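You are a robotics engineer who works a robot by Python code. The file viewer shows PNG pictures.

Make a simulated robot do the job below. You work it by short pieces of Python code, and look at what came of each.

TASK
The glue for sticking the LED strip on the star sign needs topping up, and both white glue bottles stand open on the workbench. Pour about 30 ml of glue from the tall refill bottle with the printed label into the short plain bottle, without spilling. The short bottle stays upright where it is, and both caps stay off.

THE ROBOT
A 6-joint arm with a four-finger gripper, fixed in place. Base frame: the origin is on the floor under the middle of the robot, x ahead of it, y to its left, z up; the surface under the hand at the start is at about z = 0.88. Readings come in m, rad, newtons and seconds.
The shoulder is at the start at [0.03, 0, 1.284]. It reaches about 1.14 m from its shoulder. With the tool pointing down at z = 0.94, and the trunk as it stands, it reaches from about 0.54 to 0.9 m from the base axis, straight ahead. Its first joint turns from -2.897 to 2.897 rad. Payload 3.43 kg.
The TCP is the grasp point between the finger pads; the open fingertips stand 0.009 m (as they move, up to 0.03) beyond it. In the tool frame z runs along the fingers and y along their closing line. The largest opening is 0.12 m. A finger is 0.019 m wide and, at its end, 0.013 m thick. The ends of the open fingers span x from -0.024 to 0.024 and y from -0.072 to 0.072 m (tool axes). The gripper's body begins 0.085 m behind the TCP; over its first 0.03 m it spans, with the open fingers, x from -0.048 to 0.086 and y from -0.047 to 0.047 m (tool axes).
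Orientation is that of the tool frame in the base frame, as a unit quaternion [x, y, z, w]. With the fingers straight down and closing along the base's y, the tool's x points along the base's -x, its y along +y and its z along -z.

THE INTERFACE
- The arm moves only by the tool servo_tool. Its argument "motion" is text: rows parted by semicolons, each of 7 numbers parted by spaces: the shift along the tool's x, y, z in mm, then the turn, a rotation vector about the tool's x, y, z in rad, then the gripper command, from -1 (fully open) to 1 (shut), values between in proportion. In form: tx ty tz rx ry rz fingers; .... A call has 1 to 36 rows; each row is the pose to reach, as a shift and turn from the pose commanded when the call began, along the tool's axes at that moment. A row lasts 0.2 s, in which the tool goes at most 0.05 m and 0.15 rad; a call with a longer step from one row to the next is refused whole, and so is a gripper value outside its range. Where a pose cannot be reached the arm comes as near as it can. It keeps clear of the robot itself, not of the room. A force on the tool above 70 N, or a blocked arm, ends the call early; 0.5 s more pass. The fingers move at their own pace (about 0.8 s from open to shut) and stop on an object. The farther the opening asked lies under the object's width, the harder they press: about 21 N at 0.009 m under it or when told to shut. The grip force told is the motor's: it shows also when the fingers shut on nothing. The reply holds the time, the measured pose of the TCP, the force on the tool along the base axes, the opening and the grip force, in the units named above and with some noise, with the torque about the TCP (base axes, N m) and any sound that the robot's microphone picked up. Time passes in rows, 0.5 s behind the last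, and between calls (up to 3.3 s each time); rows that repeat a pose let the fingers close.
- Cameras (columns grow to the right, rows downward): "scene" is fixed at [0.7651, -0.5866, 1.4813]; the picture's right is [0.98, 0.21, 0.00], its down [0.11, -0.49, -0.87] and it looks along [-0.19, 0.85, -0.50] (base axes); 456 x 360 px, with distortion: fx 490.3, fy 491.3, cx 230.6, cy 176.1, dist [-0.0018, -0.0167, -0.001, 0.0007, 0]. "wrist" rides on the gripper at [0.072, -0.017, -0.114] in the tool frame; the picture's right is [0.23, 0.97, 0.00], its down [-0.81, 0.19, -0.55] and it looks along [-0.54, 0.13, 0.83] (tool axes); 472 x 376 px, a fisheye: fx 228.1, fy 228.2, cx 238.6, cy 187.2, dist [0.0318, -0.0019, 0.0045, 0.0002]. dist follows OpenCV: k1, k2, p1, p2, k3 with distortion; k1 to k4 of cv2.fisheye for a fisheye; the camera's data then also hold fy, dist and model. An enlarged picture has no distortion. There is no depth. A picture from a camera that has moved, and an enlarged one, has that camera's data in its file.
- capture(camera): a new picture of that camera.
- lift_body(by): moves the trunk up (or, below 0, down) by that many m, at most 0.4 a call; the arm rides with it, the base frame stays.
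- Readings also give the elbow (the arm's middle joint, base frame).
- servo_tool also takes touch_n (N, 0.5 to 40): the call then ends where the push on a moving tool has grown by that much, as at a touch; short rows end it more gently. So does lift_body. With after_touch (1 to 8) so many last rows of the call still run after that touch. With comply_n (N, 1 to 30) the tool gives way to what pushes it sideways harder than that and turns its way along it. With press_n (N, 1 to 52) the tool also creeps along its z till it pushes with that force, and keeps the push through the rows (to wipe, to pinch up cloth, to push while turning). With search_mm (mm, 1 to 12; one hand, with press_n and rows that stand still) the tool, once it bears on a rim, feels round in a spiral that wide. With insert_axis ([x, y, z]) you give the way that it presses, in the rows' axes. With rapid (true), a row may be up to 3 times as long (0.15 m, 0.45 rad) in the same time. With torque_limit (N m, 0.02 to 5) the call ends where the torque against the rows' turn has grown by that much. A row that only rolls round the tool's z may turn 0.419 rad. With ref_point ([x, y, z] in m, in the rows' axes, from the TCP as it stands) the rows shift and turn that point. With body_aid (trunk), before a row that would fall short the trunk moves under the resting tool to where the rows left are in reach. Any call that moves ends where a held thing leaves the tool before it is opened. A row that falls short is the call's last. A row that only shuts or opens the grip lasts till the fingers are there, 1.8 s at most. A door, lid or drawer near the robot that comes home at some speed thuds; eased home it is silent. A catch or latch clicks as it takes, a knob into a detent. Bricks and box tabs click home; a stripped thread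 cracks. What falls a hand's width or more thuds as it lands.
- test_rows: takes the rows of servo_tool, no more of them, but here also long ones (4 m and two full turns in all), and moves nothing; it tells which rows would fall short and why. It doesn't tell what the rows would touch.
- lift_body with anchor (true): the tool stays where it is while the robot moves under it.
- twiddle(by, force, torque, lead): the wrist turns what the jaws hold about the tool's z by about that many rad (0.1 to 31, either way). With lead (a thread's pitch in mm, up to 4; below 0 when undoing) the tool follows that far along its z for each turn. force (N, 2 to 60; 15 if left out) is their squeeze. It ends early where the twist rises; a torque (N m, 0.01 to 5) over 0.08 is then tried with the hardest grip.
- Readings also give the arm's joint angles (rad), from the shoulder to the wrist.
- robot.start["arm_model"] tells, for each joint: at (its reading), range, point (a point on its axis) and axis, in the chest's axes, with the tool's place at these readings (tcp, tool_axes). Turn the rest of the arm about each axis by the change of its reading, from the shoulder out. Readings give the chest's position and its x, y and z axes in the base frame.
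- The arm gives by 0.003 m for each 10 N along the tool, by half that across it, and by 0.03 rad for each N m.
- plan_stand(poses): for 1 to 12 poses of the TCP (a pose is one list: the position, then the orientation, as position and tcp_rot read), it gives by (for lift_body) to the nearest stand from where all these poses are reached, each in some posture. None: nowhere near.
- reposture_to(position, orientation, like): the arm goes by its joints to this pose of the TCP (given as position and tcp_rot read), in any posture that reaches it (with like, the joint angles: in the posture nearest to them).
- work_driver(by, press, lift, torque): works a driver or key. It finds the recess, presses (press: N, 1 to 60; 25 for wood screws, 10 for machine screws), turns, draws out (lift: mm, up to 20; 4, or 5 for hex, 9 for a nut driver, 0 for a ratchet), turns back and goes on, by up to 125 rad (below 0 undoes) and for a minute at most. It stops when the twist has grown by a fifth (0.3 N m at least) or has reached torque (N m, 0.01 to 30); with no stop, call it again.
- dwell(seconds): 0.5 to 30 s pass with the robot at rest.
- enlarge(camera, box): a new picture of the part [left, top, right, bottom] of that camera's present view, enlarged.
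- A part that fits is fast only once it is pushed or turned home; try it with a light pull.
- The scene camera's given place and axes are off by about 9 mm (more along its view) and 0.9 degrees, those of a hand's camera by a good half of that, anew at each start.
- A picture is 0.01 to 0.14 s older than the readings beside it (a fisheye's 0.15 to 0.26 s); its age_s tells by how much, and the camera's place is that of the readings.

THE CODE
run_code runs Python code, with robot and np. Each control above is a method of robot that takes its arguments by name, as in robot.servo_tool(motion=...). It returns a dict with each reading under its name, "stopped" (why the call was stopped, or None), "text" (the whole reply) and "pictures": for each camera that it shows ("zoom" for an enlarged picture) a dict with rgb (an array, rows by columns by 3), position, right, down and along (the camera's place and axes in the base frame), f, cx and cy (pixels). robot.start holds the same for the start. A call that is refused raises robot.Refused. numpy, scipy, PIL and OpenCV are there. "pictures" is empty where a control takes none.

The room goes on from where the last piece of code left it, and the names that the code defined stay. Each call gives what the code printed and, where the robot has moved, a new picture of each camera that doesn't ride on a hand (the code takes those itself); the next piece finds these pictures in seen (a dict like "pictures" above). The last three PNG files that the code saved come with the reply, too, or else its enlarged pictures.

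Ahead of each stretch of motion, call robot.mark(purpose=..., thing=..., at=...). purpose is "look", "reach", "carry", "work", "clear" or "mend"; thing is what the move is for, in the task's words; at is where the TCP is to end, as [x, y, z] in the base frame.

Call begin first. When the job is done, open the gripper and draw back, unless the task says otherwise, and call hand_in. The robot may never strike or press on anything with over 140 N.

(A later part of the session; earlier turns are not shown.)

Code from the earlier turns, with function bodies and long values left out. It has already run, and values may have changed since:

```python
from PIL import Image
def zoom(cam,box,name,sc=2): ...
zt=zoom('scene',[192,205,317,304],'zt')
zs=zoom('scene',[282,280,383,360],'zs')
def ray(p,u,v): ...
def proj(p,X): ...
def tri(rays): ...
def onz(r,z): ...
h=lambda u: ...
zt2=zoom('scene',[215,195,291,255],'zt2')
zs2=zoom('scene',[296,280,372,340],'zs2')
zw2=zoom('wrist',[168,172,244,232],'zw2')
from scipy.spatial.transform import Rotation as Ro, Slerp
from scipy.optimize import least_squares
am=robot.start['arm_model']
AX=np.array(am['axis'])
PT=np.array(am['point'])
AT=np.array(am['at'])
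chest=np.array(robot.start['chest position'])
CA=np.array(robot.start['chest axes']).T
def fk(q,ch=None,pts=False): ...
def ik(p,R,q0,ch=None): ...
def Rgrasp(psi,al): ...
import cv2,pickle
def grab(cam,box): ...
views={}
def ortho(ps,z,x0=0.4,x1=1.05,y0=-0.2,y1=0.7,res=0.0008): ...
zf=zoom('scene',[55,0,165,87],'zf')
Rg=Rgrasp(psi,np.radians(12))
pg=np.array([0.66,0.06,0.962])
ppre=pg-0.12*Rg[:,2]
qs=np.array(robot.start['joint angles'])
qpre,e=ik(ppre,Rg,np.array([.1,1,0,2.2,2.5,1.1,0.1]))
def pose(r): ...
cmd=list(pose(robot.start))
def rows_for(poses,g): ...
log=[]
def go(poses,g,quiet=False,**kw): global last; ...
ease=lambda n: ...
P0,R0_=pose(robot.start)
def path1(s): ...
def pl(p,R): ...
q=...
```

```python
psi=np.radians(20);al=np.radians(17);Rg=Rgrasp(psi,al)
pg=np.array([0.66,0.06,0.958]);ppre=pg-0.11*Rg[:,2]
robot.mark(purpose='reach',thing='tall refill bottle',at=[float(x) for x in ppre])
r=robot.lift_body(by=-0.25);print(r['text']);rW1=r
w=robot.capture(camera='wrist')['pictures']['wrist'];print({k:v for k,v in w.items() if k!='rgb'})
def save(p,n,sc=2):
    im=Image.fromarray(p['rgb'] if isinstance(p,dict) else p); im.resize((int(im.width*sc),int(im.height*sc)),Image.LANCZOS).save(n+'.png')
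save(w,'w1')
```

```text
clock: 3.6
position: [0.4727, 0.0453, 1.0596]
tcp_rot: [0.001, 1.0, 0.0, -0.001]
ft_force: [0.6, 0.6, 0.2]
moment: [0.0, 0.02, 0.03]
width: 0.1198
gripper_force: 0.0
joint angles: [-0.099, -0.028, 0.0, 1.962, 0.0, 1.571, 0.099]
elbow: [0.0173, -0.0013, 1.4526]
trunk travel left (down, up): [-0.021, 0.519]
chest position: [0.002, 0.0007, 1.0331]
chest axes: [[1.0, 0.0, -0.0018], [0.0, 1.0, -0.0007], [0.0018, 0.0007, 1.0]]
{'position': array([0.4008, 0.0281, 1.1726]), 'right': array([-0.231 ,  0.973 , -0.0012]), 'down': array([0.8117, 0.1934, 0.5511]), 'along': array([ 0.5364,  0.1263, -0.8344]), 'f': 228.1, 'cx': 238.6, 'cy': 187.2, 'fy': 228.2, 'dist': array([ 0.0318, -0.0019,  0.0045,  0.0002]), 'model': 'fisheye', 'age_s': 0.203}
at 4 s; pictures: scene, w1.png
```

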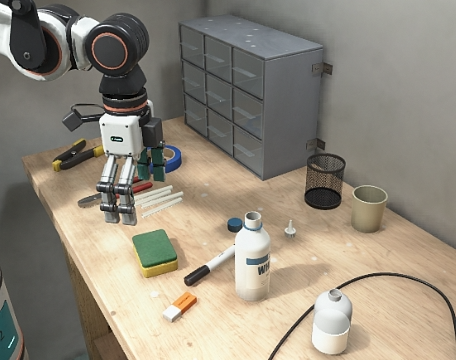

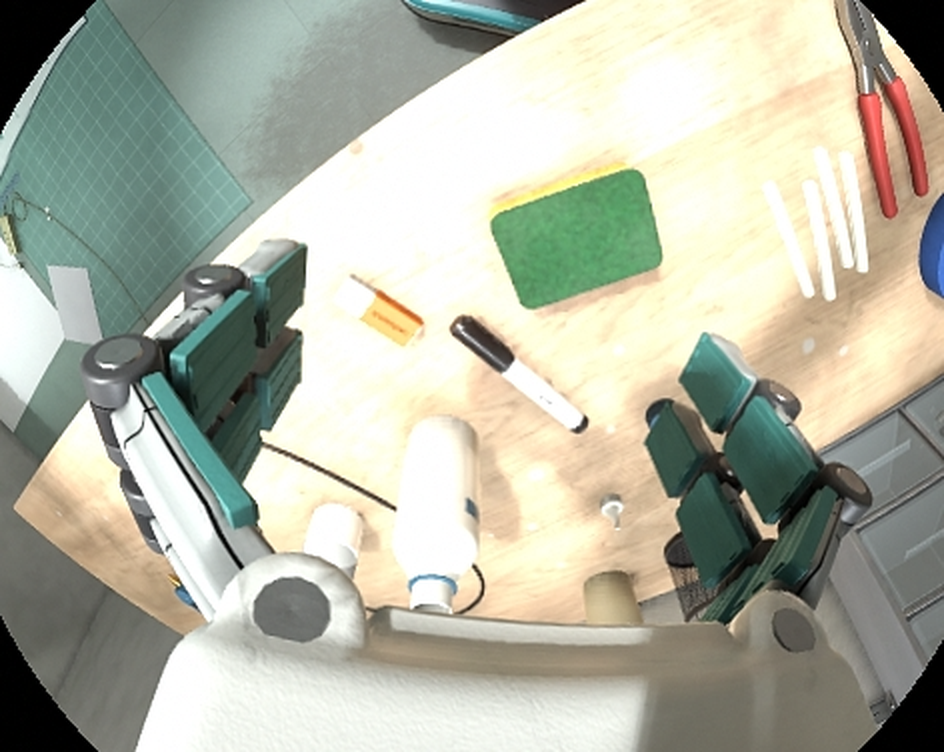

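```python
views['W1']=[grab('wrist',[x,y,x+110,y+110]) for y in (40,130,210) for x in (140,235,330)]
Image.fromarray(ortho(views['W1'],0.868)).save('oW1.png')
chest=np.array(r['chest position']);qs=np.array(r['joint angles'])
cmd[0],cmd[1]=pose(r);P0=cmd[0].copy()
qpre,e=ik(ppre,Rg,np.array([.2,.1,0,2.45,1.9,0.6,1.0]));print(qpre,e,ppre)
Ra=cmd[1].copy()
def path1(s):
    R=Ro.from_matrix(fk(qs+(qpre-qs)*s)[1]).as_matrix()
    return P0+(ppre-P0)*s+np.array([0,0.04,0.0])*np.sin(np.pi*s),R
q=qs
box=np.array([[x,y,z] for x in (-.024,.024) for y in(-.08,-.06,.06,.08) for z in (-.04,.01)]+[[x,y,z] for x in(-.05,.11) for y in(-.05,.05) for z in(-.085,-.16)])
for s in np.linspace(0,1,11):
    p,R=path1(s);q,e=ik(p,R,q);B=p+box@R.T
    print(round(s,1),q.round(2),round(q[1]+q[3],2),p,'minz',B[:,2].min().round(3),'dist bottle',np.linalg.norm(B[:,:2]-pg[:2],axis=1).min().round(3))
print(robot.test_rows(motion=rows_for([path1(s) for s in np.linspace(0,1,31)[1:]]+[(pg,Rg)],-1))['text'])
```

```text
[0.1748 0.0902 0.     2.4765 2.0559 0.5711 0.8439] 1.1185255884592674e-09 [0.5612 0.024  0.9902]
0.0 [-0.1  -0.02  0.    1.96 -0.    1.57  0.1 ] 1.94 [0.4727 0.0453 1.0596] minz 1.05 dist bottle 0.142
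0.1 [-0.01 -0.01  0.    1.97  0.21  1.52  0.12] 1.96 [0.4815 0.0555 1.0527] minz 1.026 dist bottle 0.127
0.2 [0.07 0.01 0.   2.   0.41 1.46 0.16] 2.01 [0.4904 0.0646 1.0457] minz 1.004 dist bottle 0.114
0.3 [0.14 0.03 0.   2.05 0.62 1.4  0.21] 2.08 [0.4992 0.0713 1.0388] minz 0.983 dist bottle 0.109
0.4 [0.21 0.05 0.   2.11 0.81 1.33 0.28] 2.16 [0.5081 0.0748 1.0318] minz 0.966 dist bottle 0.099
0.5 [0.25 0.08 0.   2.18 1.01 1.24 0.35] 2.26 [0.5169 0.0747 1.0249] minz 0.953 dist bottle 0.076
0.6 [0.28 0.1  0.   2.25 1.21 1.15 0.43] 2.35 [0.5258 0.0706 1.0179] minz 0.945 dist bottle 0.059
0.7 [0.29 0.11 0.   2.33 1.41 1.04 0.52] 2.44 [0.5346 0.0628 1.011 ] minz 0.943 dist bottle 0.062
0.8 [0.28 0.11 0.   2.39 1.62 0.91 0.62] 2.51 [0.5435 0.0518 1.004 ] minz 0.947 dist bottle 0.068
0.9 [0.24 0.11 0.   2.45 1.83 0.76 0.73] 2.55 [0.5523 0.0385 0.9971] minz 0.954 dist bottle 0.086
1.0 [0.17 0.09 0.   2.48 2.06 0.57 0.84] 2.57 [0.5612 0.024  0.9902] minz 0.964 dist bottle 0.107
every row is in reach
at 4 s; pictures: scene, oW1.png
```

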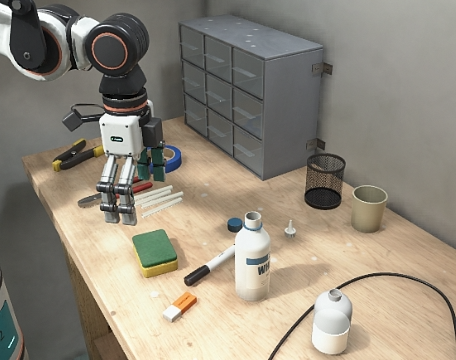

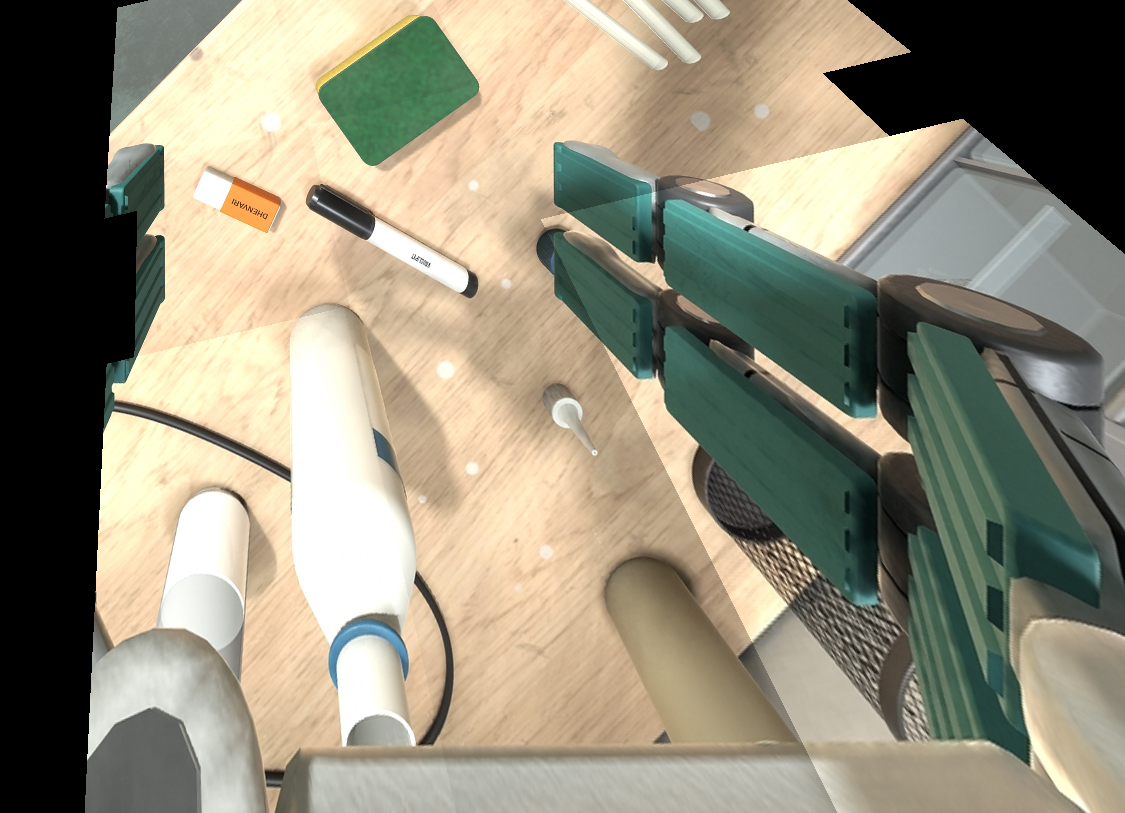

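```python
pg=np.array([0.657,0.06,0.968]);ppre=pg-0.11*Rg[:,2]
qpre,e=ik(ppre,Rg,qpre)
def path1(s):
    R=Ro.from_matrix(fk(qs+(qpre-qs)*s)[1]).as_matrix()
    return P0+(ppre-P0)*s+np.array([-0.012,0.025,0.0])*np.sin(np.pi*s),R
n=26;ss=0.65*ease(n)+0.35*np.arange(1,n+1)/n
ps_=[path1(s) for s in ss]
print(max(np.linalg.norm(Ro.from_matrix(a[1].T@b[1]).as_rotvec()) for a,b in zip(ps_,ps_[1:])))
print(min(np.linalg.norm((p+box@R.T)[:,:2]-pg[:2],axis=1).min() for p,R in ps_))
t=robot.test_rows(motion=rows_for(ps_,-1))['text'];print(t)
if t.startswith('every'):
    robot.mark(purpose='reach',thing='tall refill bottle',at=[float(x) for x in ppre])
    rW2=go(ps_,-1)
    w=robot.capture(camera='wrist')['pictures']['wrist'];save(w,'w2');print({k:v for k,v in w.items() if k!='rgb'})
```

```text
0.15826288793496188
0.07110747664036256
every row is in reach
Traceback (most recent call last):
  File "code11", line 13, in <module>
    rW2=go(ps_,-1)
  File "code6", line 13, in go
    r=robot.servo_tool(motion=rows_for(poses,g),**kw);last=r;log.append(r)
Refused: row 13 steps farther than a row can; nothing moved
at 4 s; pictures: scene
```

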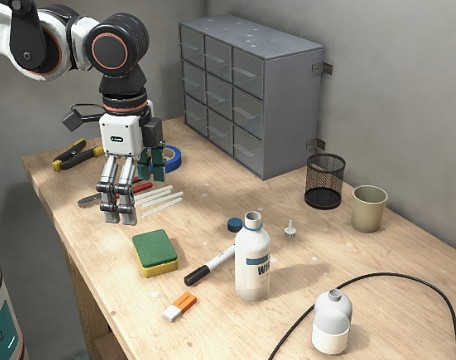

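```python
n=30;ss=0.6*ease(n)+0.4*np.arange(1,n+1)/n
ps_=[path1(s) for s in ss]
robot.mark(purpose='reach',thing='tall refill bottle',at=[float(x) for x in ppre])
rW2=go(ps_,-1)
w=robot.capture(camera='wrist')['pictures']['wrist'];save(w,'w2');print({k:v for k,v in w.items() if k!='rgb'})
```

```text
clock: 10.6
position: [0.5576, 0.0228, 1.0002]
tcp_rot: [0.792, 0.142, 0.585, -0.104]
ft_force: [-0.1, 1.3, -0.8]
moment: [0.02, -0.01, 0.04]
width: 0.1198
gripper_force: 0.0
joint angles: [0.183, 0.237, 0.0, 2.836, 1.033, 0.606, 2.025]
elbow: [0.125, -0.0176, 1.439]
joints allow a turn about the tool's z of: [0.873, -5.061]
trunk travel left (down, up): [-0.021, 0.519]
chest position: [0.002, 0.0004, 1.033]
chest axes: [[1.0, 0.0, -0.0019], [0.0, 1.0, -0.0005], [0.0019, 0.0005, 1.0]]
err mm [-0.5504 -1.2217  0.0391] rad [-0.002   0.0014  0.0047]
{'position': array([0.4688, 0.0092, 1.1023]), 'right': array([ 0.4003, -0.889 ,  0.2225]), 'down': array([-0.6515, -0.4468, -0.613 ]), 'along': array([ 0.6444,  0.1005, -0.758 ]), 'f': 228.1, 'cx': 238.6, 'cy': 187.2, 'fy': 228.2, 'dist': array([ 0.0318, -0.0019,  0.0045,  0.0002]), 'model': 'fisheye', 'age_s': 0.192}
at 11 s; pictures: scene, w2.png
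```

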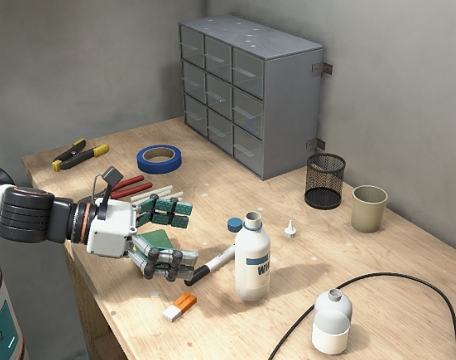

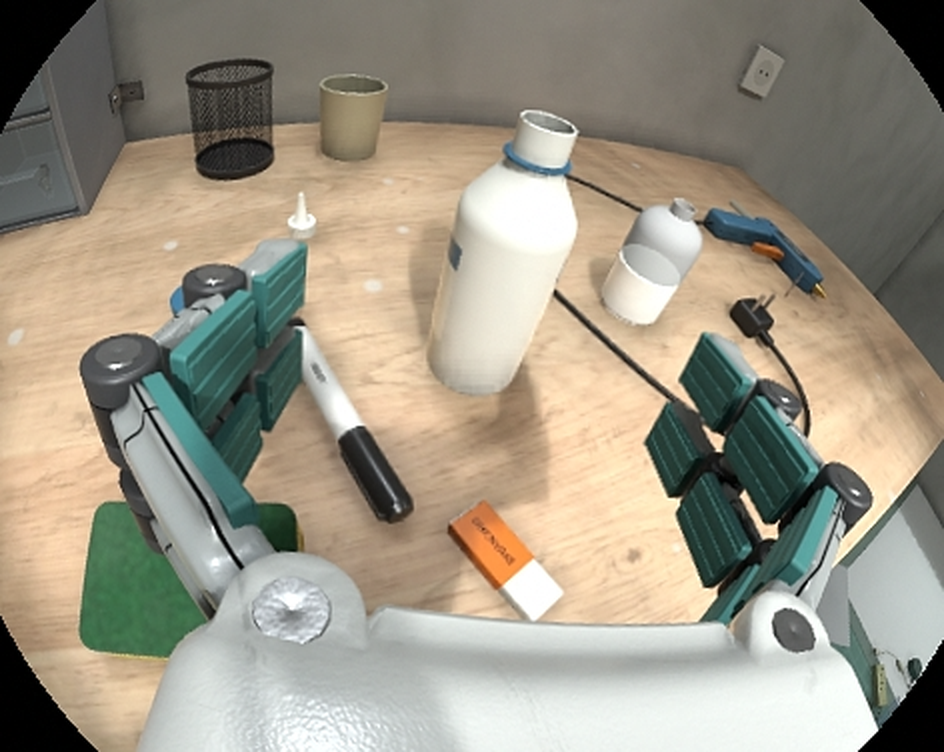

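```python
views['W2']=[grab('wrist',[x,y,x+110,y+110]) for y in (30,120,210) for x in (0,95,190,285)]
Image.fromarray(ortho(views['W2'],0.88)).save('oW2.png')
W2t=zoom('wrist',[235,35,314,114],'W2t');W2s=zoom('wrist',[288,90,367,169],'W2s')
L1=np.linalg.norm(PT[3]-PT[1]);L2=np.linalg.norm(PT[4]-PT[3])
def fk(q,ch=None,pts=False):
    ch=chest if ch is None else ch
    rv=lambda i,a=None:Ro.from_rotvec(AX[i]/np.linalg.norm(AX[i])*(q[i]-AT[i])).as_matrix()
    R=rv(0);t=PT[0]-R@PT[0]
    t=t+R@((rv(1)-np.eye(3))@(PT[3]-PT[1])+(rv(3)-np.eye(3))@(PT[4]-PT[3]))
    P=[None]*4
    for i in (4,5,6):
        P.append(CA@(R@PT[i]+t)+ch);Ri=rv(i);t=t+R@(PT[i]-Ri@PT[i]);R=R@Ri
    p=CA@(R@np.array(am['tcp'])+t)+ch; Rt=CA@R@np.array(am['tool_axes']).T
    return (p,Rt,P) if pts else (p,Rt)
print(fk(np.array(rW2['joint angles'])),pose(rW2))
```

```text
W2t (472, 472, 3) {'position': array([0.4688, 0.0092, 1.1023]), 'right': array([ 0.4003, -0.889 ,  0.2225]), 'down': array([-0.6515, -0.4468, -0.613 ]), 'along': array([ 0.6444,  0.1005, -0.758 ]), 'f': 996.5, 'cx': 46.1, 'cy': 801.7, 'age_s': 0.192}
W2s (472, 472, 3) {'position': array([0.4688, 0.0092, 1.1023]), 'right': array([ 0.4003, -0.889 ,  0.2225]), 'down': array([-0.6515, -0.4468, -0.613 ]), 'along': array([ 0.6444,  0.1005, -0.758 ]), 'f': 1060.8, 'cx': -233.6, 'cy': 545.7, 'age_s': 0.192}
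(array([0.5557, 0.0234, 1.0011]), array([[ 0.2732,  0.3472,  0.8971],
       [ 0.1026, -0.9378,  0.3317],
       [ 0.9565,  0.0015, -0.2918]])) (array([0.5576, 0.0228, 1.0002]), array([[ 0.2756,  0.3464,  0.8967],
       [ 0.1032, -0.9381,  0.3307],
       [ 0.9557,  0.0014, -0.2942]]))
at 11 s; pictures: oW2.png, W2t.png, W2s.png
```

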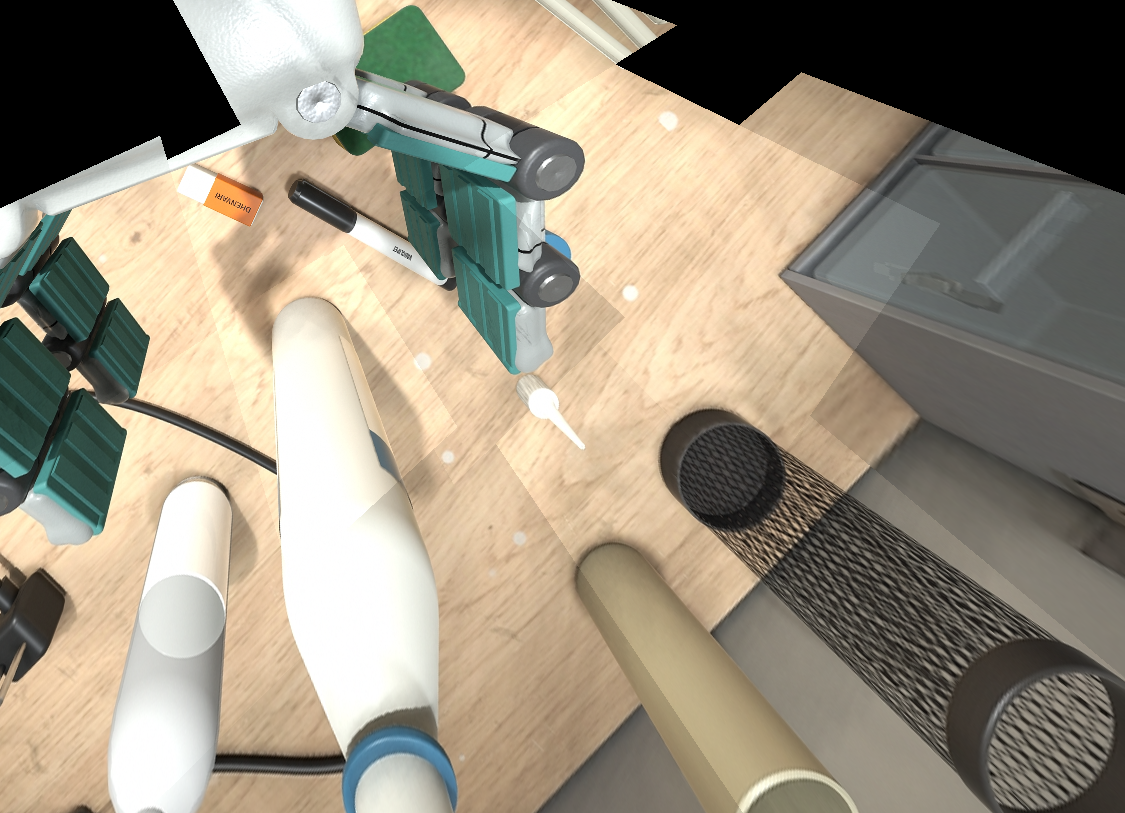

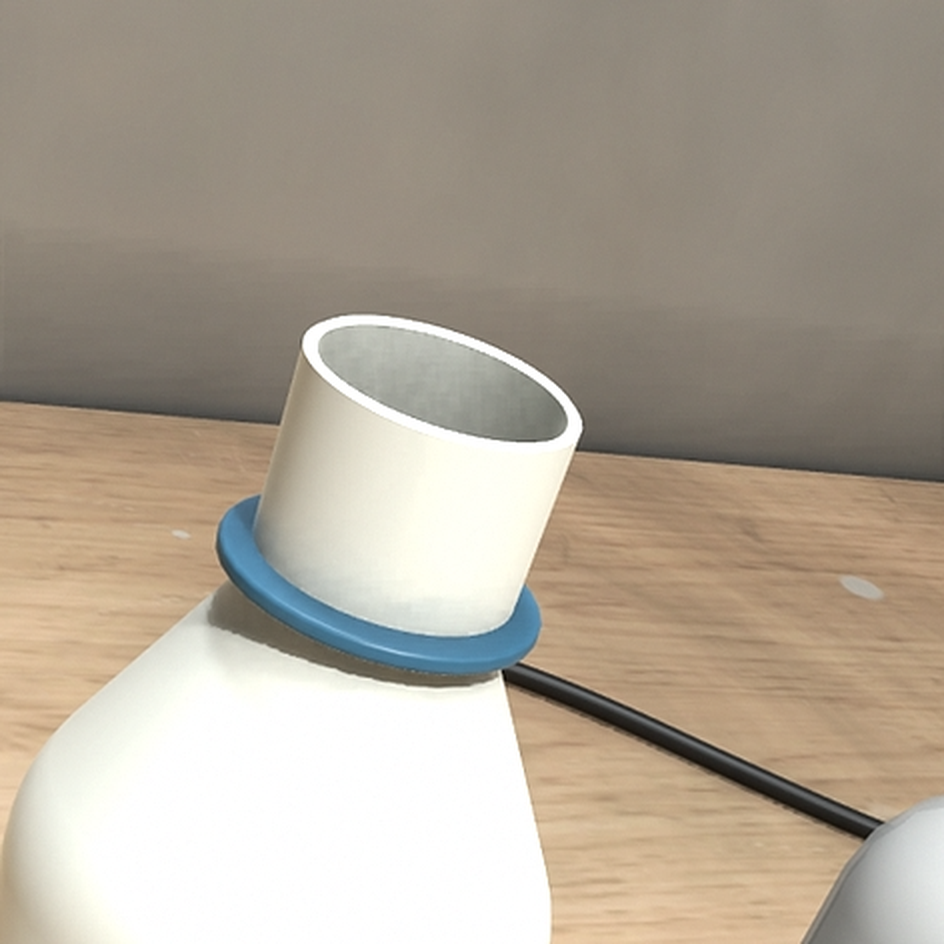

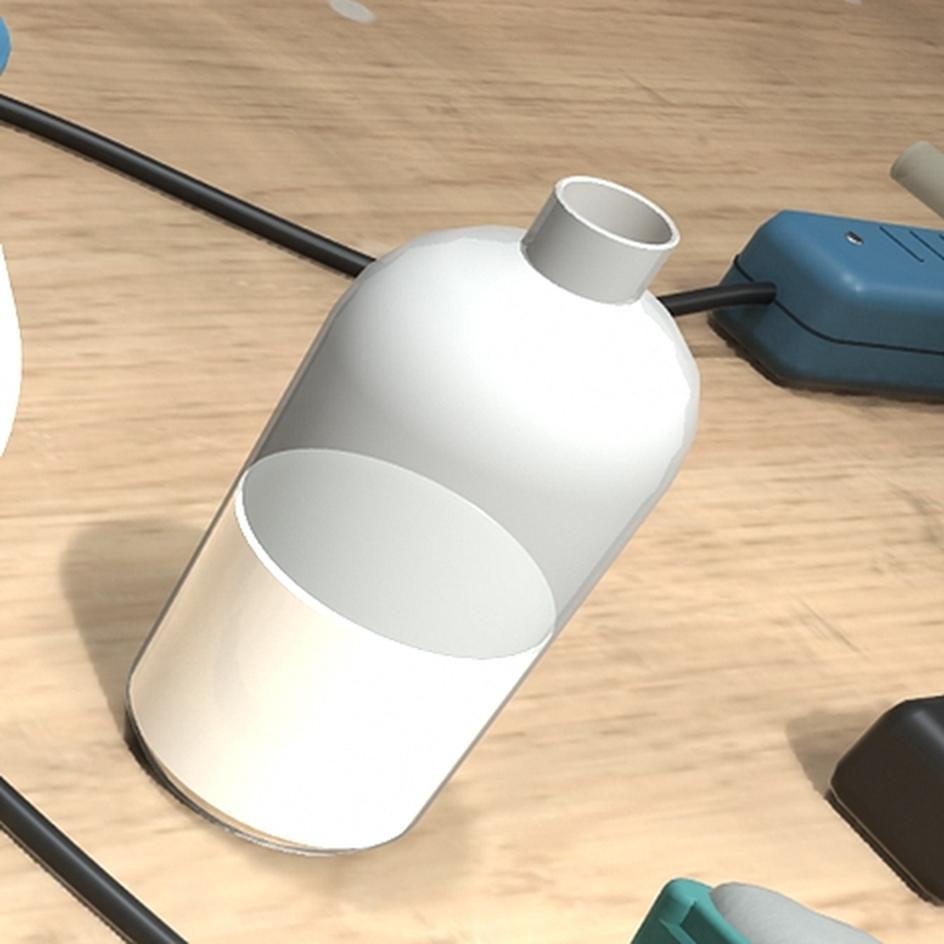

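```python
def Cm(p): return np.stack([p['right'],p['down'],p['along']],1)
def Cn(p): return Ro.from_matrix(Cm(p)).as_matrix()
OZ={'S':0.868,'W0':0.868,'W1':0.868,'W2':0.88}
spots={
 'a':{'S':(443,359.5),'W0':(443.5,359.5),'W1':(445.5,370),'W2':(422,361.5)},
 'b':{'S':(470,455),'W0':(469.5,455.5),'W1':(472.5,468.5),'W2':(448,457)},
 'c':{'S':(543.5,537.5),'W0':(542,537.5),'W1':(546,552),'W2':(519.5,538.5)},
 'd':{'S':(654.5,293),'W0':(653.5,291),'W2':(630.5,293)},
 'e':{'S':(691.5,120),'W0':(692.5,116.5),'W1':(700.5,121),'W2':(668.5,120.5)},
 'f':{'S':(751.5,111),'W0':(752.5,106.5),'W1':(761.5,111.5)},
 'g':{'S':(469,181.5),'W0':(471,180),'W1':(474,186)},
 'h':{'S':(421,485),'W0':(420,487),'W1':(422.5,499.5)},
 'i':{'S':(198,53),'W0':(199.5,51),'W1':(196,54)},
 'j':{'W0':(155,236),'W2':(135.5,238.5)},
 'k':{'S':(486.5,757.5),'W0':(484,757.5),'W2':(461,758)},
 'l':{'W0':(503,275.5),'W1':(506,284)},
 'm':{'S':(271,120),'W1':(271,122.5)},
 'n':{'W0':(122,257),'W2':(103,258.5)},
 'tip':{'S':(617,383),'W0':(572,414.5),'W1':(594.5,452.5),'W2':(582.5,446)},
}
obs=[]
for k,d in spots.items():
    for v,(u,w_) in d.items():
        X=np.array([0.4+w_*0.0008,-0.2+u*0.0008,OZ[v]]);p=views[v][0]
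        c=Cm(p).T@(X-p['position']);obs.append((k,v,c/np.linalg.norm(c)))
def cray(p,u,v):
    c=np.array([(u-p['cx'])/p['f'],(v-p['cy'])/p['f'],1]);return c/np.linalg.norm(c)
obs+=[('T','S',cray(zt2,h(454.5),h(252))),('T','W0',cray(zw2,h(714.5),h(309))),('T','W2',cray(W2t,h(442),h(383))),
      ('M','S',cray(zs2,h(470.5),h(154))),('M','W0',cray(zw2,h(197.5),h(607))),('M','W2',cray(W2s,h(616.5),h(213.5)))]
names=list(spots)+['T','M'];free3=('tip','T','M')
for v in views: print(v,np.std([p['position'] for p in views[v]],0),views[v][0]['position'])
fz=[grab('wrist',[100,110,179,189]),grab('wrist',[315,155,394,234])]
save(fz[0],'f0');save(fz[1],'f1')
def ba(obs,names,extra=None):
    vs=[v for v in views if v!='S']
    X0=[]
    for k in names: X0.append(tri([(views[v][0]['position'],Cm(views[v][0])@c) for kk,v,c in obs if kk==k])[0])
    def cam(x,v):
        p=views[v][0];C=Cn(p);o=np.array(p['position'])
        if v=='S': e=x[:6]
        else: i=13+6*vs.index(v);e=x[6:12]+x[i:i+6]
        return o+C@e[:3],C@Ro.from_rotvec(e[3:]).as_matrix()
    n0=13+6*len(vs)
    def f(x):
        X=x[n0:].reshape(-1,3);cs={v:cam(x,v) for v in views};res=[]
        for k,v,c in obs:
            o,C=cs[v];d=C.T@(X[names.index(k)]-o);res+=list(np.cross(d,c)/0.0004)
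        res+=[(X[i,2]-x[12])/0.0001 for i,k in enumerate(names) if k not in free3]
        res+=list(x[:6]/np.array([.005,.005,.008,.009,.009,.009]))+list(x[6:12]/np.array([.003,.003,.004,.005,.005,.005]))
        res+=list(x[13:n0]/np.tile([.0008]*3+[.0015]*3,len(vs)))
        if extra: res+=list(extra(x,cs))
        return np.array(res)
    s=least_squares(f,np.r_[np.zeros(12),0.88,np.zeros(6*len(vs)),np.ravel(X0)],x_scale=1e-3)
    sd=np.sqrt(np.diag(np.linalg.inv(s.jac.T@s.jac)))
    x=s.x;print('rms',np.sqrt(np.mean(s.fun[:3*len(obs)]**2)),'cost',s.cost);print('scene',x[:6],sd[:6]);print('wrist',x[6:12],sd[6:12]);print('table',x[12],sd[12]);print(x[13:n0].reshape(-1,6))
    X=x[n0:].reshape(-1,3)
    for k in free3: print(k,X[names.index(k)],sd[n0:].reshape(-1,3)[names.index(k)])
    return x,{k:X[i] for i,k in enumerate(names)},{v:cam(x,v) for v in views}
xb,XP,CS=ba(obs,names)
```

```text
S [0. 0. 0.] [ 0.7651 -0.5866  1.4813]
W0 [0. 0. 0.] [0.3999 0.029  1.4227]
W1 [0. 0. 0.] [0.4008 0.0281 1.1726]
W2 [0. 0. 0.] [0.4688 0.0092 1.1023]
rms 0.28205093274099585 cost 14.204118135605839
scene [ 0.0045 -0.0086  0.0059 -0.0047 -0.009   0.0107] [0.003  0.0026 0.0029 0.0015 0.003  0.0015]
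wrist [-0.0066 -0.0005  0.0012  0.     -0.0033  0.0048] [0.0007 0.0006 0.0032 0.0012 0.0013 0.0028]
table 0.8828160936689651 0.002840703708591223
[[-0.0005  0.0002  0.0002 -0.0002 -0.0009  0.0002]
 [ 0.0002 -0.0003 -0.0007  0.0002  0.0006  0.    ]
 [-0.0002  0.0001  0.0005  0.     -0.      0.0002]]
tip [0.7046 0.2273 0.9174] [0.0023 0.0011 0.0028]
T [0.6581 0.0528 1.0407] [0.0021 0.0008 0.0027]
M [ 0.7942 -0.0335  0.9845] [0.0023 0.0009 0.0027]
at 11 s; pictures: f0.png, f1.png
```

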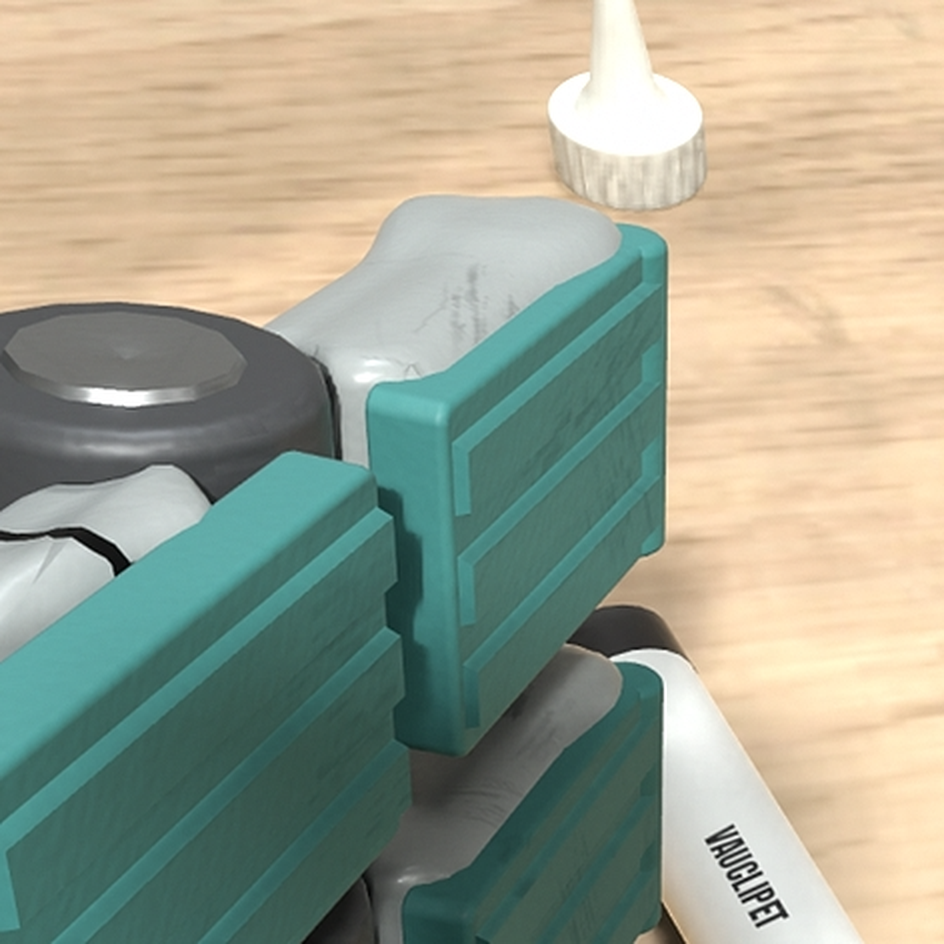

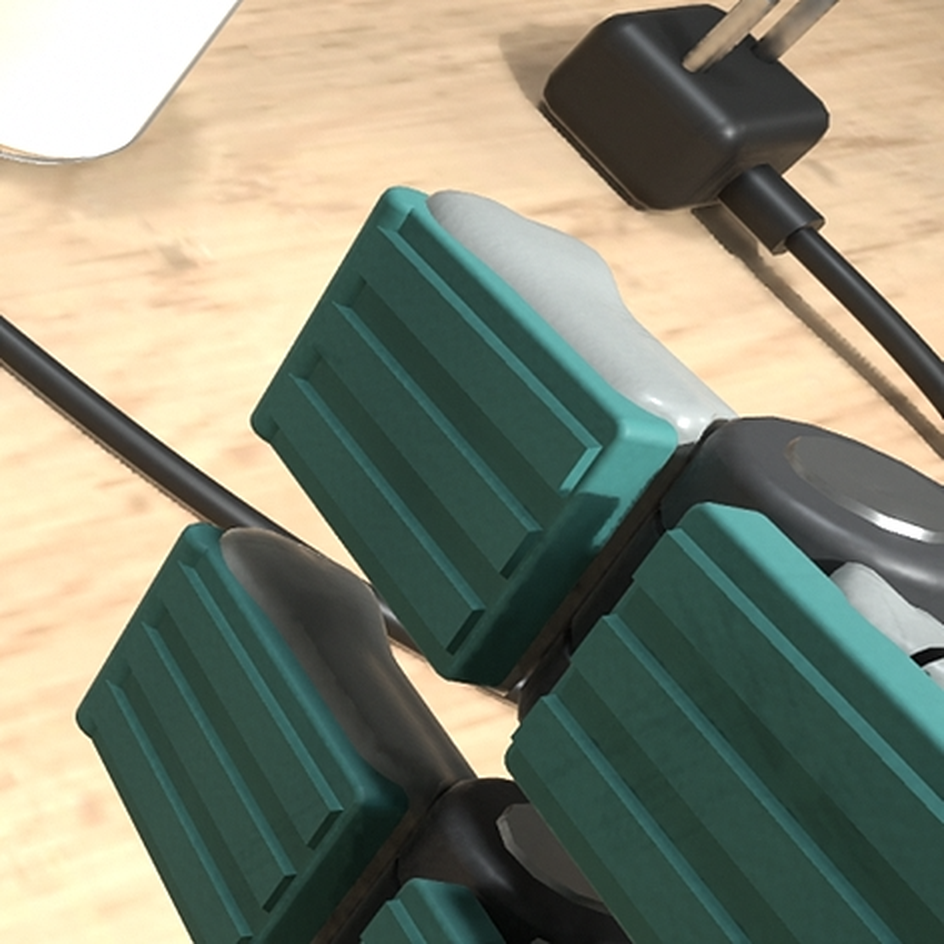

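```python
# nominal wrist mount in the tool frame
Ms=[];ts=[]
for v,r_ in (('W0',robot.start),('W1',rW1),('W2',rW2)):
    p,R=pose(r_);Ms.append(R.T@Cn(views[v][0]));ts.append(R.T@(views[v][0]['position']-p))
print(np.array(ts));Mw=Ro.from_matrix(Ms).mean().as_matrix();print(Mw.T);tw=np.array([0.072,-0.017,-0.114])
def tool_from_cam(p):
    R=Cn(p)@Mw.T;return np.array(p['position'])-R@tw,R
xs_=[.0238,.0052,-.0052,-.0238]
fob=[(cray(fz[0],h(u),h(v)),np.array([x,-.06,.0087])) for (u,v),x in zip([(667,240),(664,548),(662,675),(661,925)],xs_)]+\
    [(cray(fz[1],h(u),h(v)),np.array([x,.06,.0087])) for (u,v),x in zip([(387,186),(250,420),(188,524),(76,716)],xs_)]
pS,RS=pose(robot.start);pS=(pS+tool_from_cam(views['W0'][0])[0])/2
sob=[(cray(zf,h(u),h(v)),pS+RS@np.array([x,.06,.0087])) for (u,v),x in zip([(542,282),(644,287),(688,289),(793,294)],xs_)]
def extra(x,cs):
    o=tw+Mw@x[6:9];C=Mw@Ro.from_rotvec(x[9:12]).as_matrix();res=[]
    for c,X in fob: res+=list(np.cross(C.T@(X-o),c)/0.001)
    o,C=cs['S']
    for c,X in sob: res+=list(np.cross(C.T@(X-o),c)/0.002)
    return res
xb,XP,CS=ba(obs,names,extra);print(np.round(extra(xb,CS),2))
def fix(p,kind=None):
    kind=kind or ('S' if abs(p['position'][1]+0.5866)<1e-3 else 'W')
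    q=dict(p)
    if kind in CS: o,C=CS[kind]
    else: C=Cn(p);o=p['position']+C@xb[6:9];C=C@Ro.from_rotvec(xb[9:12]).as_matrix()
    q.update(position=o,right=C[:,0],down=C[:,1],along=C[:,2]);return q
def circ(c,r,n=np.array([0,0,1.]),m=90):
    a=np.cross(n,[1,0,0.01]);a/=np.linalg.norm(a);b=np.cross(n,a);t=np.linspace(0,2*np.pi,m,endpoint=False)
    return c+r*(np.outer(np.cos(t),a)+np.outer(np.sin(t),b))
def overlay(p,curves,name,sc=2):
    im=cv2.resize(p['rgb'],None,fx=sc,fy=sc,interpolation=cv2.INTER_CUBIC)
    for i,cv in enumerate(curves):
        for u,v in np.atleast_2d(proj(p,cv)):
            cv2.circle(im,(int(round((u+.5)*sc-.5)),int(round((v+.5)*sc-.5))),1,[(255,0,0),(0,160,0),(0,0,255),(255,0,255)][i%4],-1)
    Image.fromarray(im).save(name+'.png')
def sil(p,u,v,c):
    o,d=ray(p,h(u),h(v));t=((c-o)[:2]@d[:2])/(d[:2]@d[:2]);X=o+t*d
    return round(np.linalg.norm((X-c)[:2])*1000,2),round((X[2]-c[2])*1000,1)
T=XP['T'];M=XP['M'];zT=xb[12]
print('tall',[sil(fix(zt),*a,T) for a in [(313,300),(572,270),(317,600),(561,630),(387,100),(502,100)]])
print('tall',[sil(fix(W2t,'W2'),*a,T) for a in [(301,345),(582,430),(257,520),(518,610),(217,540),(541,625),(210,595),(503,675),(140,655),(525,770),(60,730),(545,860),(10,820),(551,920)]])
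print('short',[sil(fix(zs),*a,M) for a in [(265,520),(597,570),(287,270),(632,300)]],[sil(fix(zs),*a,M) for a in [(270,520),(591,570),(284,360),(612,410)]])
print('short',[sil(fix(W2s,'W2'),*a,M) for a in [(128,685),(420,818),(325,325),(690,445),(554,187),(679,240),(237,490),(554,625)]])
for p,pts in ((fix(zs2),[(401,145),(540,165),(470,106),(470,202)]),(fix(zs2),[(396,145),(546,165),(470,101),(470,207)])):
    print([round(np.linalg.norm(onz(ray(p,h(u),h(v)),M[2])-M)*1000,2) for u,v in pts])
print([round(np.linalg.norm(onz(ray(fix(zt2),h(u),h(v)),T[2])-T)*1000,2) for u,v in [(370,250),(540,254),(455,204),(455,300)]])
```

```text
[[ 0.0742 -0.0163 -0.1148]
 [ 0.0721 -0.0173 -0.1129]
 [ 0.0717 -0.0179 -0.1142]]
[[ 0.2326  0.9726  0.0012]
 [-0.8105  0.1945 -0.5525]
 [-0.5376  0.1276  0.8335]]
rms 0.2849006515738136 cost 17.365648161525684
scene [ 0.006  -0.0054  0.0081 -0.0046 -0.0076  0.0113] [0.0024 0.0014 0.0024 0.0015 0.0028 0.0014]
wrist [-0.0065 -0.0007  0.0059 -0.0003 -0.0033  0.0061] [0.0004 0.0004 0.0007 0.0012 0.0013 0.0025]
table 0.879302505267486 0.0013816629989309003
[[-0.0006  0.0004  0.0003 -0.0003 -0.0011  0.0002]
 [ 0.0002 -0.     -0.0007 -0.0001  0.0005  0.0001]
 [-0.0004  0.0004  0.0004  0.      0.0001 -0.    ]]
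tip [0.7074 0.2277 0.9139] [0.0012 0.001  0.0013]
T [0.6607 0.0533 1.0372] [0.001  0.0007 0.001 ]
M [ 0.7966 -0.0331  0.9809] [0.0014 0.0008 0.0011]
[-0.54 -0.33 -0.31 -0.89 -0.31 -0.4   0.36 -0.33  0.11 -0.38 -0.21 -0.15 -0.22 -0.14  0.1  -0.3  -0.07  0.14  0.51  0.4  -0.25  0.25  0.4  -0.16  0.07 -0.08
 -0.01  0.03  0.33  0.1   0.08 -0.58 -0.15  0.04 -0.05 -0.01]
tall [(np.float64(29.21), np.float64(-59.8)), (np.float64(28.91), np.float64(-50.1)), (np.float64(29.09), np.float64(-150.2)), (np.float64(29.23), np.float64(-158.0)), (np.float64(12.56), np.float64(-5.2)), (np.float64(12.47), np.float64(-4.8))]
tall [(np.float64(12.58), np.float64(-0.5)), (np.float64(12.58), np.float64(0.2)), (np.float64(12.29), np.float64(-15.0)), (np.float64(12.94), np.float64(-15.1)), (np.float64(15.35), np.float64(-17.6)), (np.float64(15.4), np.float64(-15.6)), (np.float64(14.7), np.float64(-22.5)), (np.float64(13.8), np.float64(-20.9)), (np.float64(19.74), np.float64(-29.5)), (np.float64(19.06), np.float64(-28.3)), (np.float64(25.7), np.float64(-38.4)), (np.float64(24.24), np.float64(-35.5)), (np.float64(28.76), np.float64(-48.8)), (np.float64(27.19), np.float64(-40.8))]
short [(np.float64(27.28), np.float64(-99.1)), (np.float64(28.54), np.float64(-95.2)), (np.float64(27.74), np.float64(-39.7)), (np.float64(27.49), np.float64(-32.4))] [(np.float64(26.44), np.float64(-98.9)), (np.float64(27.58), np.float64(-95.6)), (np.float64(26.77), np.float64(-60.4)), (np.float64(27.01), np.float64(-57.6))]
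short [(np.float64(26.22), np.float64(-101.2)), (np.float64(27.47), np.float64(-95.7)), (np.float64(27.04), np.float64(-30.4)), (np.float64(26.43), np.float64(-21.9)), (np.float64(8.96), np.float64(-0.3)), (np.float64(9.07), np.float64(0.6)), (np.float64(26.38), np.float64(-60.0)), (np.float64(26.21), np.float64(-54.9))]
[np.float64(8.18), np.float64(8.23), np.float64(8.28), np.float64(8.22)]
[np.float64(8.77), np.float64(8.93), np.float64(9.16), np.float64(9.06)]
[np.float64(11.17), np.float64(11.19), np.float64(11.14), np.float64(10.89)]
at 11 s; pictures: none, as the robot has not moved
```

```python
Rz=lambda a:Ro.from_euler('z',a,degrees=True).as_matrix()
Rx=lambda a:Ro.from_euler('x',a,degrees=True).as_matrix()
qn=np.array(rW2['joint angles'])
pg=np.array([T[0],T[1],0.965])-0.006*np.array([np.cos(psi),np.sin(psi),0])
print('grasp',pg,ik(pg,Rg,qn))
Rbt=Rz(-20)@Rg; tbt=Rz(-20)@(pg-T)   # tool in the bottle frame (origin mouth centre)
for ps2,be in ((20,0),(20,8),(20,14),(10,8),(10,14),(15,10)):
    q=qn;print(ps2,be)
    for th in (0,40,70,85,100,110):
        B=Rz(ps2)@Rx(th)@Rz(be);lip=M+np.array([0,0,0.008+0.08*max(0,1-th/60)])
        c=lip-Rz(ps2)@Rx(th)@np.array([0,-0.0125,0])
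        q,e=ik(c+B@tbt,B@Rbt,q);print('  ',th,q.round(2),(c+B@tbt).round(3),fk(q,pts=True)[2][5].round(3))
```

```text
grasp [0.655  0.0512 0.965 ] (array([0.0689, 0.4821, 0.    , 2.8373, 0.925 , 0.5071, 2.1532]), np.float64(2.465070273476234e-12))
20 0
   0 [0.19 0.58 0.   2.53 1.03 0.61 2.03] [ 0.787 -0.023  0.997] [ 0.568 -0.103  1.068]
   40 [0.19 0.68 0.   2.63 1.24 0.76 2.53] [0.772 0.017 0.968] [ 0.569 -0.105  1.023]
   70 [0.2  0.73 0.   2.67 1.44 0.83 2.9 ] [0.766 0.033 0.976] [ 0.571 -0.11   1.   ]
   85 [0.2  0.73 0.   2.67 1.54 0.85 3.08] [0.766 0.033 0.995] [ 0.572 -0.112  1.001]
   100 [0.21 0.73 0.   2.66 1.64 0.85 3.26] [0.767 0.03  1.014] [ 0.573 -0.116  1.001]
   110 [0.21 0.74 0.   2.66 1.7  0.85 3.39] [0.769 0.025 1.025] [ 0.574 -0.118  1.001]
20 8
   0 [0.24 0.61 0.   2.5  1.14 0.77 1.89] [ 0.787 -0.024  0.997] [ 0.582 -0.133  1.068]
   40 [0.23 0.75 0.   2.65 1.39 0.88 2.38] [0.772 0.017 0.968] [ 0.58  -0.128  1.001]
   70 [0.21 0.81 0.   2.72 1.6  0.89 2.75] [0.766 0.032 0.975] [ 0.577 -0.119  0.969]
   85 [0.21 0.81 0.   2.73 1.71 0.87 2.93] [0.766 0.033 0.994] [ 0.575 -0.114  0.968]
   100 [0.2  0.81 0.   2.73 1.82 0.84 3.1 ] [0.767 0.03  1.013] [ 0.573 -0.109  0.969]
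   110 [0.19 0.8  0.   2.73 1.89 0.8  3.22] [0.769 0.025 1.024] [ 0.572 -0.106  0.97 ]
20 14
   0 [0.27 0.64 0.   2.47 1.19 0.9  1.82] [ 0.787 -0.025  0.997] [ 0.595 -0.155  1.068]
   40 [0.25 0.8  0.   2.65 1.48 0.98 2.3 ] [0.772 0.016 0.967] [ 0.591 -0.144  0.986]
   70 [0.22 0.88 0.   2.74 1.72 0.94 2.65] [0.767 0.032 0.975] [ 0.584 -0.126  0.946]
   85 [0.21 0.88 0.   2.76 1.84 0.9  2.82] [0.766 0.033 0.994] [ 0.58  -0.115  0.944]
   100 [0.19 0.87 0.   2.77 1.96 0.84 2.98] [0.767 0.03  1.012] [ 0.576 -0.104  0.945]
   110 [0.18 0.86 0.   2.78 2.04 0.79 3.08] [0.769 0.025 1.024] [ 0.574 -0.097  0.947]
10 8
   0 [0.17 0.58 0.   2.53 0.99 0.56 2.07] [ 0.789 -0.023  0.997] [ 0.568 -0.094  1.068]
   40 [0.16 0.72 0.   2.68 1.34 0.65 2.45] [0.781 0.02  0.968] [ 0.567 -0.089  1.001]
   70 [0.15 0.8  0.   2.76 1.61 0.65 2.73] [0.778 0.037 0.975] [ 0.565 -0.08   0.969]
   85 [0.14 0.8  0.   2.76 1.75 0.63 2.87] [0.778 0.038 0.994] [ 0.564 -0.075  0.968]
   100 [0.13 0.79 0.   2.76 1.9  0.6  3.  ] [0.779 0.034 1.013] [ 0.563 -0.069  0.969]
   110 [0.12 0.79 0.   2.76 2.   0.58 3.08] [0.78  0.029 1.024] [ 0.563 -0.066  0.97 ]
10 14
   0 [0.21 0.6  0.   2.51 1.09 0.69 1.95] [ 0.789 -0.023  0.997] [ 0.577 -0.118  1.068]
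   40 [0.19 0.77 0.   2.7  1.46 0.75 2.33] [0.781 0.02  0.967] [ 0.575 -0.107  0.986]
   70 [0.16 0.86 0.   2.79 1.75 0.71 2.6 ] [0.778 0.036 0.975] [ 0.571 -0.087  0.946]
   85 [0.14 0.86 0.   2.8  1.91 0.67 2.71] [0.778 0.038 0.994] [ 0.569 -0.076  0.944]
   100 [0.12 0.85 0.   2.8  2.07 0.62 2.82] [0.779 0.034 1.012] [ 0.567 -0.064  0.945]
   110 [0.11 0.85 0.   2.8  2.19 0.58 2.88] [0.78  0.029 1.024] [ 0.566 -0.057  0.947]
15 10
   0 [0.22 0.6  0.   2.51 1.11 0.71 1.93] [ 0.788 -0.024  0.997] [ 0.577 -0.122  1.068]
   40 [0.21 0.75 0.   2.67 1.41 0.8  2.38] [0.777 0.019 0.968] [ 0.575 -0.115  0.996]
   70 [0.19 0.82 0.   2.75 1.65 0.79 2.7 ] [0.772 0.035 0.975] [ 0.572 -0.102  0.961]
   85 [0.17 0.82 0.   2.76 1.78 0.76 2.86] [0.772 0.036 0.994] [ 0.57  -0.095  0.96 ]
   100 [0.16 0.82 0.   2.76 1.9  0.72 3.01] [0.773 0.032 1.013] [ 0.568 -0.088  0.961]
   110 [0.15 0.81 0.   2.77 1.99 0.69 3.1 ] [0.774 0.027 1.024] [ 0.567 -0.083  0.962]
at 11 s; pictures: none, as the robot has not moved
```

```python
tare=robot.dwell(seconds=2);print(tare['text'])
robot.mark(purpose='reach',thing='tall refill bottle',at=[float(x) for x in pg])
off=np.array([-0.0005,-0.0012,0])   # measured minus commanded
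cmd[0]=cmd[0]+off
p0=cmd[0].copy();n=9
ps_=[(p0+(pg-p0)*s,Rg) for s in ease(n)]+[(pg,Rg)]*6
g=[-1]*6+[-0.85,-0.7,-0.5]+[-0.3,-0.15,0.0,0.3,1,1]
r=go(ps_,g)
w=robot.capture(camera='wrist')['pictures']['wrist'];save(w,'w3')
z=zoom('scene',[160,180,330,314],'z3')
```

```text
clock: 12.6
position: [0.5576, 0.0226, 1.0002]
tcp_rot: [0.791, 0.142, 0.585, -0.104]
ft_force: [0.1, 0.4, -0.1]
mean force: [0.02, 0.07, 0.14]
moment: [0.01, 0.01, -0.02]
width: 0.1198
gripper_force: 0.0
joint angles: [0.185, 0.239, 0.0, 2.836, 1.033, 0.606, 2.023]
elbow: [0.1259, -0.0162, 1.4382]
trunk travel left (down, up): [-0.021, 0.519]
chest position: [0.0021, 0.0003, 1.033]
chest axes: [[1.0, 0.0, -0.0019], [0.0, 1.0, -0.0004], [0.0019, 0.0004, 1.0]]
clock: 16.8
position: [0.6549, 0.0521, 0.9654]
tcp_rot: [0.79, 0.142, 0.587, -0.103]
ft_force: [0.2, -0.3, 1.9]
mean force: [-0.02, 0.0, 0.63]
moment: [-0.09, -0.05, 0.01]
width: 0.0568
gripper_force: 21.0
joint angles: [0.07, 0.476, 0.0, 2.84, 0.935, 0.506, 2.138]
elbow: [0.2176, -0.0146, 1.4046]
joints allow a turn about the tool's z of: [0.873, -5.061]
trunk travel left (down, up): [-0.021, 0.519]
chest position: [0.0017, 0.0002, 1.0338]
chest axes: [[1.0, 0.0, -0.0024], [0.0, 1.0, -0.0006], [0.0024, 0.0006, 1.0]]
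err mm [-0.1337  0.8958  0.4   ] rad [-0.0026 -0.0044  0.0037]
z3 (360, 456, 3) {'position': array([ 0.7651, -0.5866,  1.4813]), 'right': array([0.9769, 0.2136, 0.    ]), 'down': array([ 0.1067, -0.4879, -0.8664]), 'along': array([-0.1851,  0.8464, -0.4994]), 'f': 1313.7, 'cx': 189.5, 'cy': -10.2, 'age_s': 0.058}
at 17 s; pictures: scene, w3.png, z3.png
```

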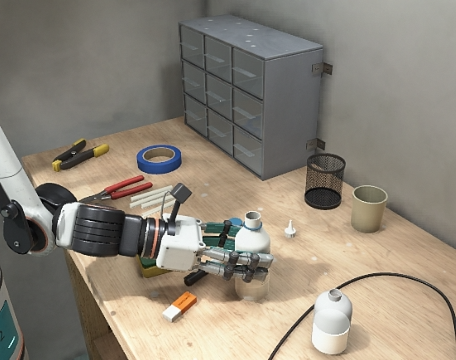

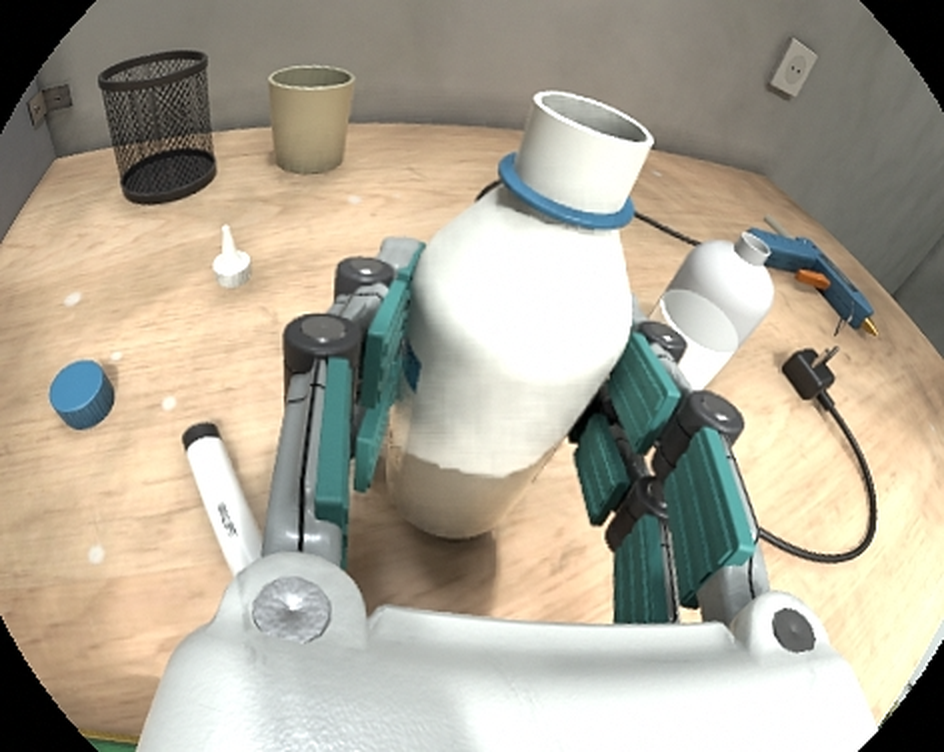

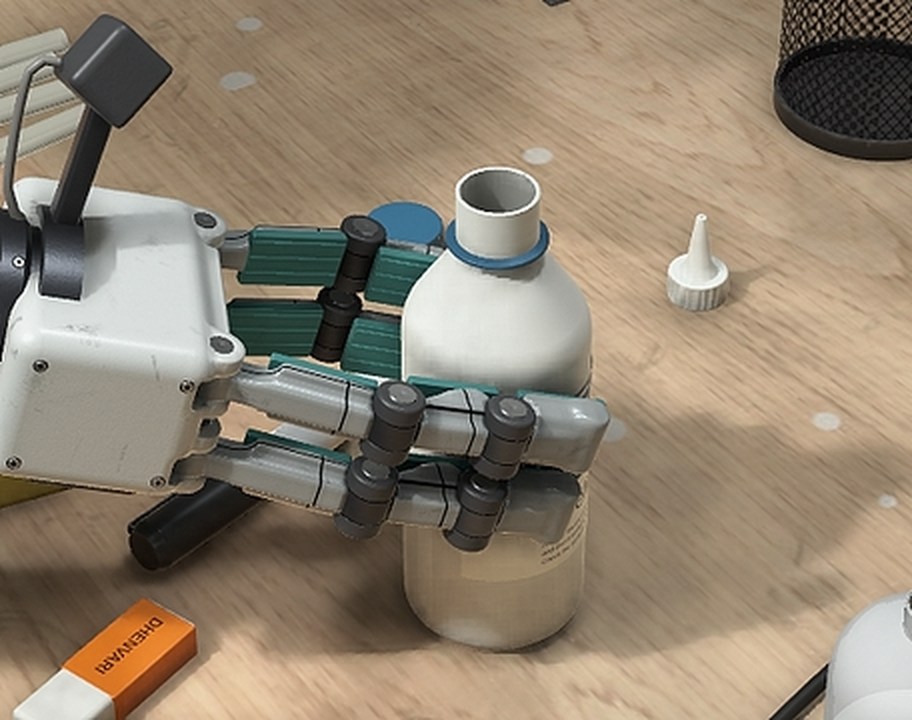

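```python
rW3=r
views['W3']=[grab('wrist',[x,y,x+110,y+110]) for y in (70,180) for x in (10,110)]
Image.fromarray(ortho(views['W3'],0.88)).save('oW3.png')
BOXW=[240,20,400,180]
W3t=grab('wrist',BOXW);zt3=grab('scene',[215,195,291,255])
overlay(fix(W3t),[circ(T,0.01255),circ(T,0.01115),circ(T-[0,0,0.017],0.0154),circ(M,0.009,m=40)],'W3t')
overlay(fix(zt3),[circ(T,0.01255,m=40),circ(T-[0,0,0.017],0.0154,m=40)],'zt3')
print(tool_from_cam(W3t),pose(rW3))
```

```text
(array([0.6542, 0.0531, 0.964 ]), array([[ 0.2728,  0.3439,  0.8985],
       [ 0.1027, -0.939 ,  0.3282],
       [ 0.9566,  0.0028, -0.2915]])) (array([0.6549, 0.0521, 0.9654]), array([[ 0.2701,  0.3455,  0.8987],
       [ 0.1035, -0.9384,  0.3296],
       [ 0.9572,  0.004 , -0.2892]]))
at 17 s; pictures: oW3.png, W3t.png, zt3.png
```

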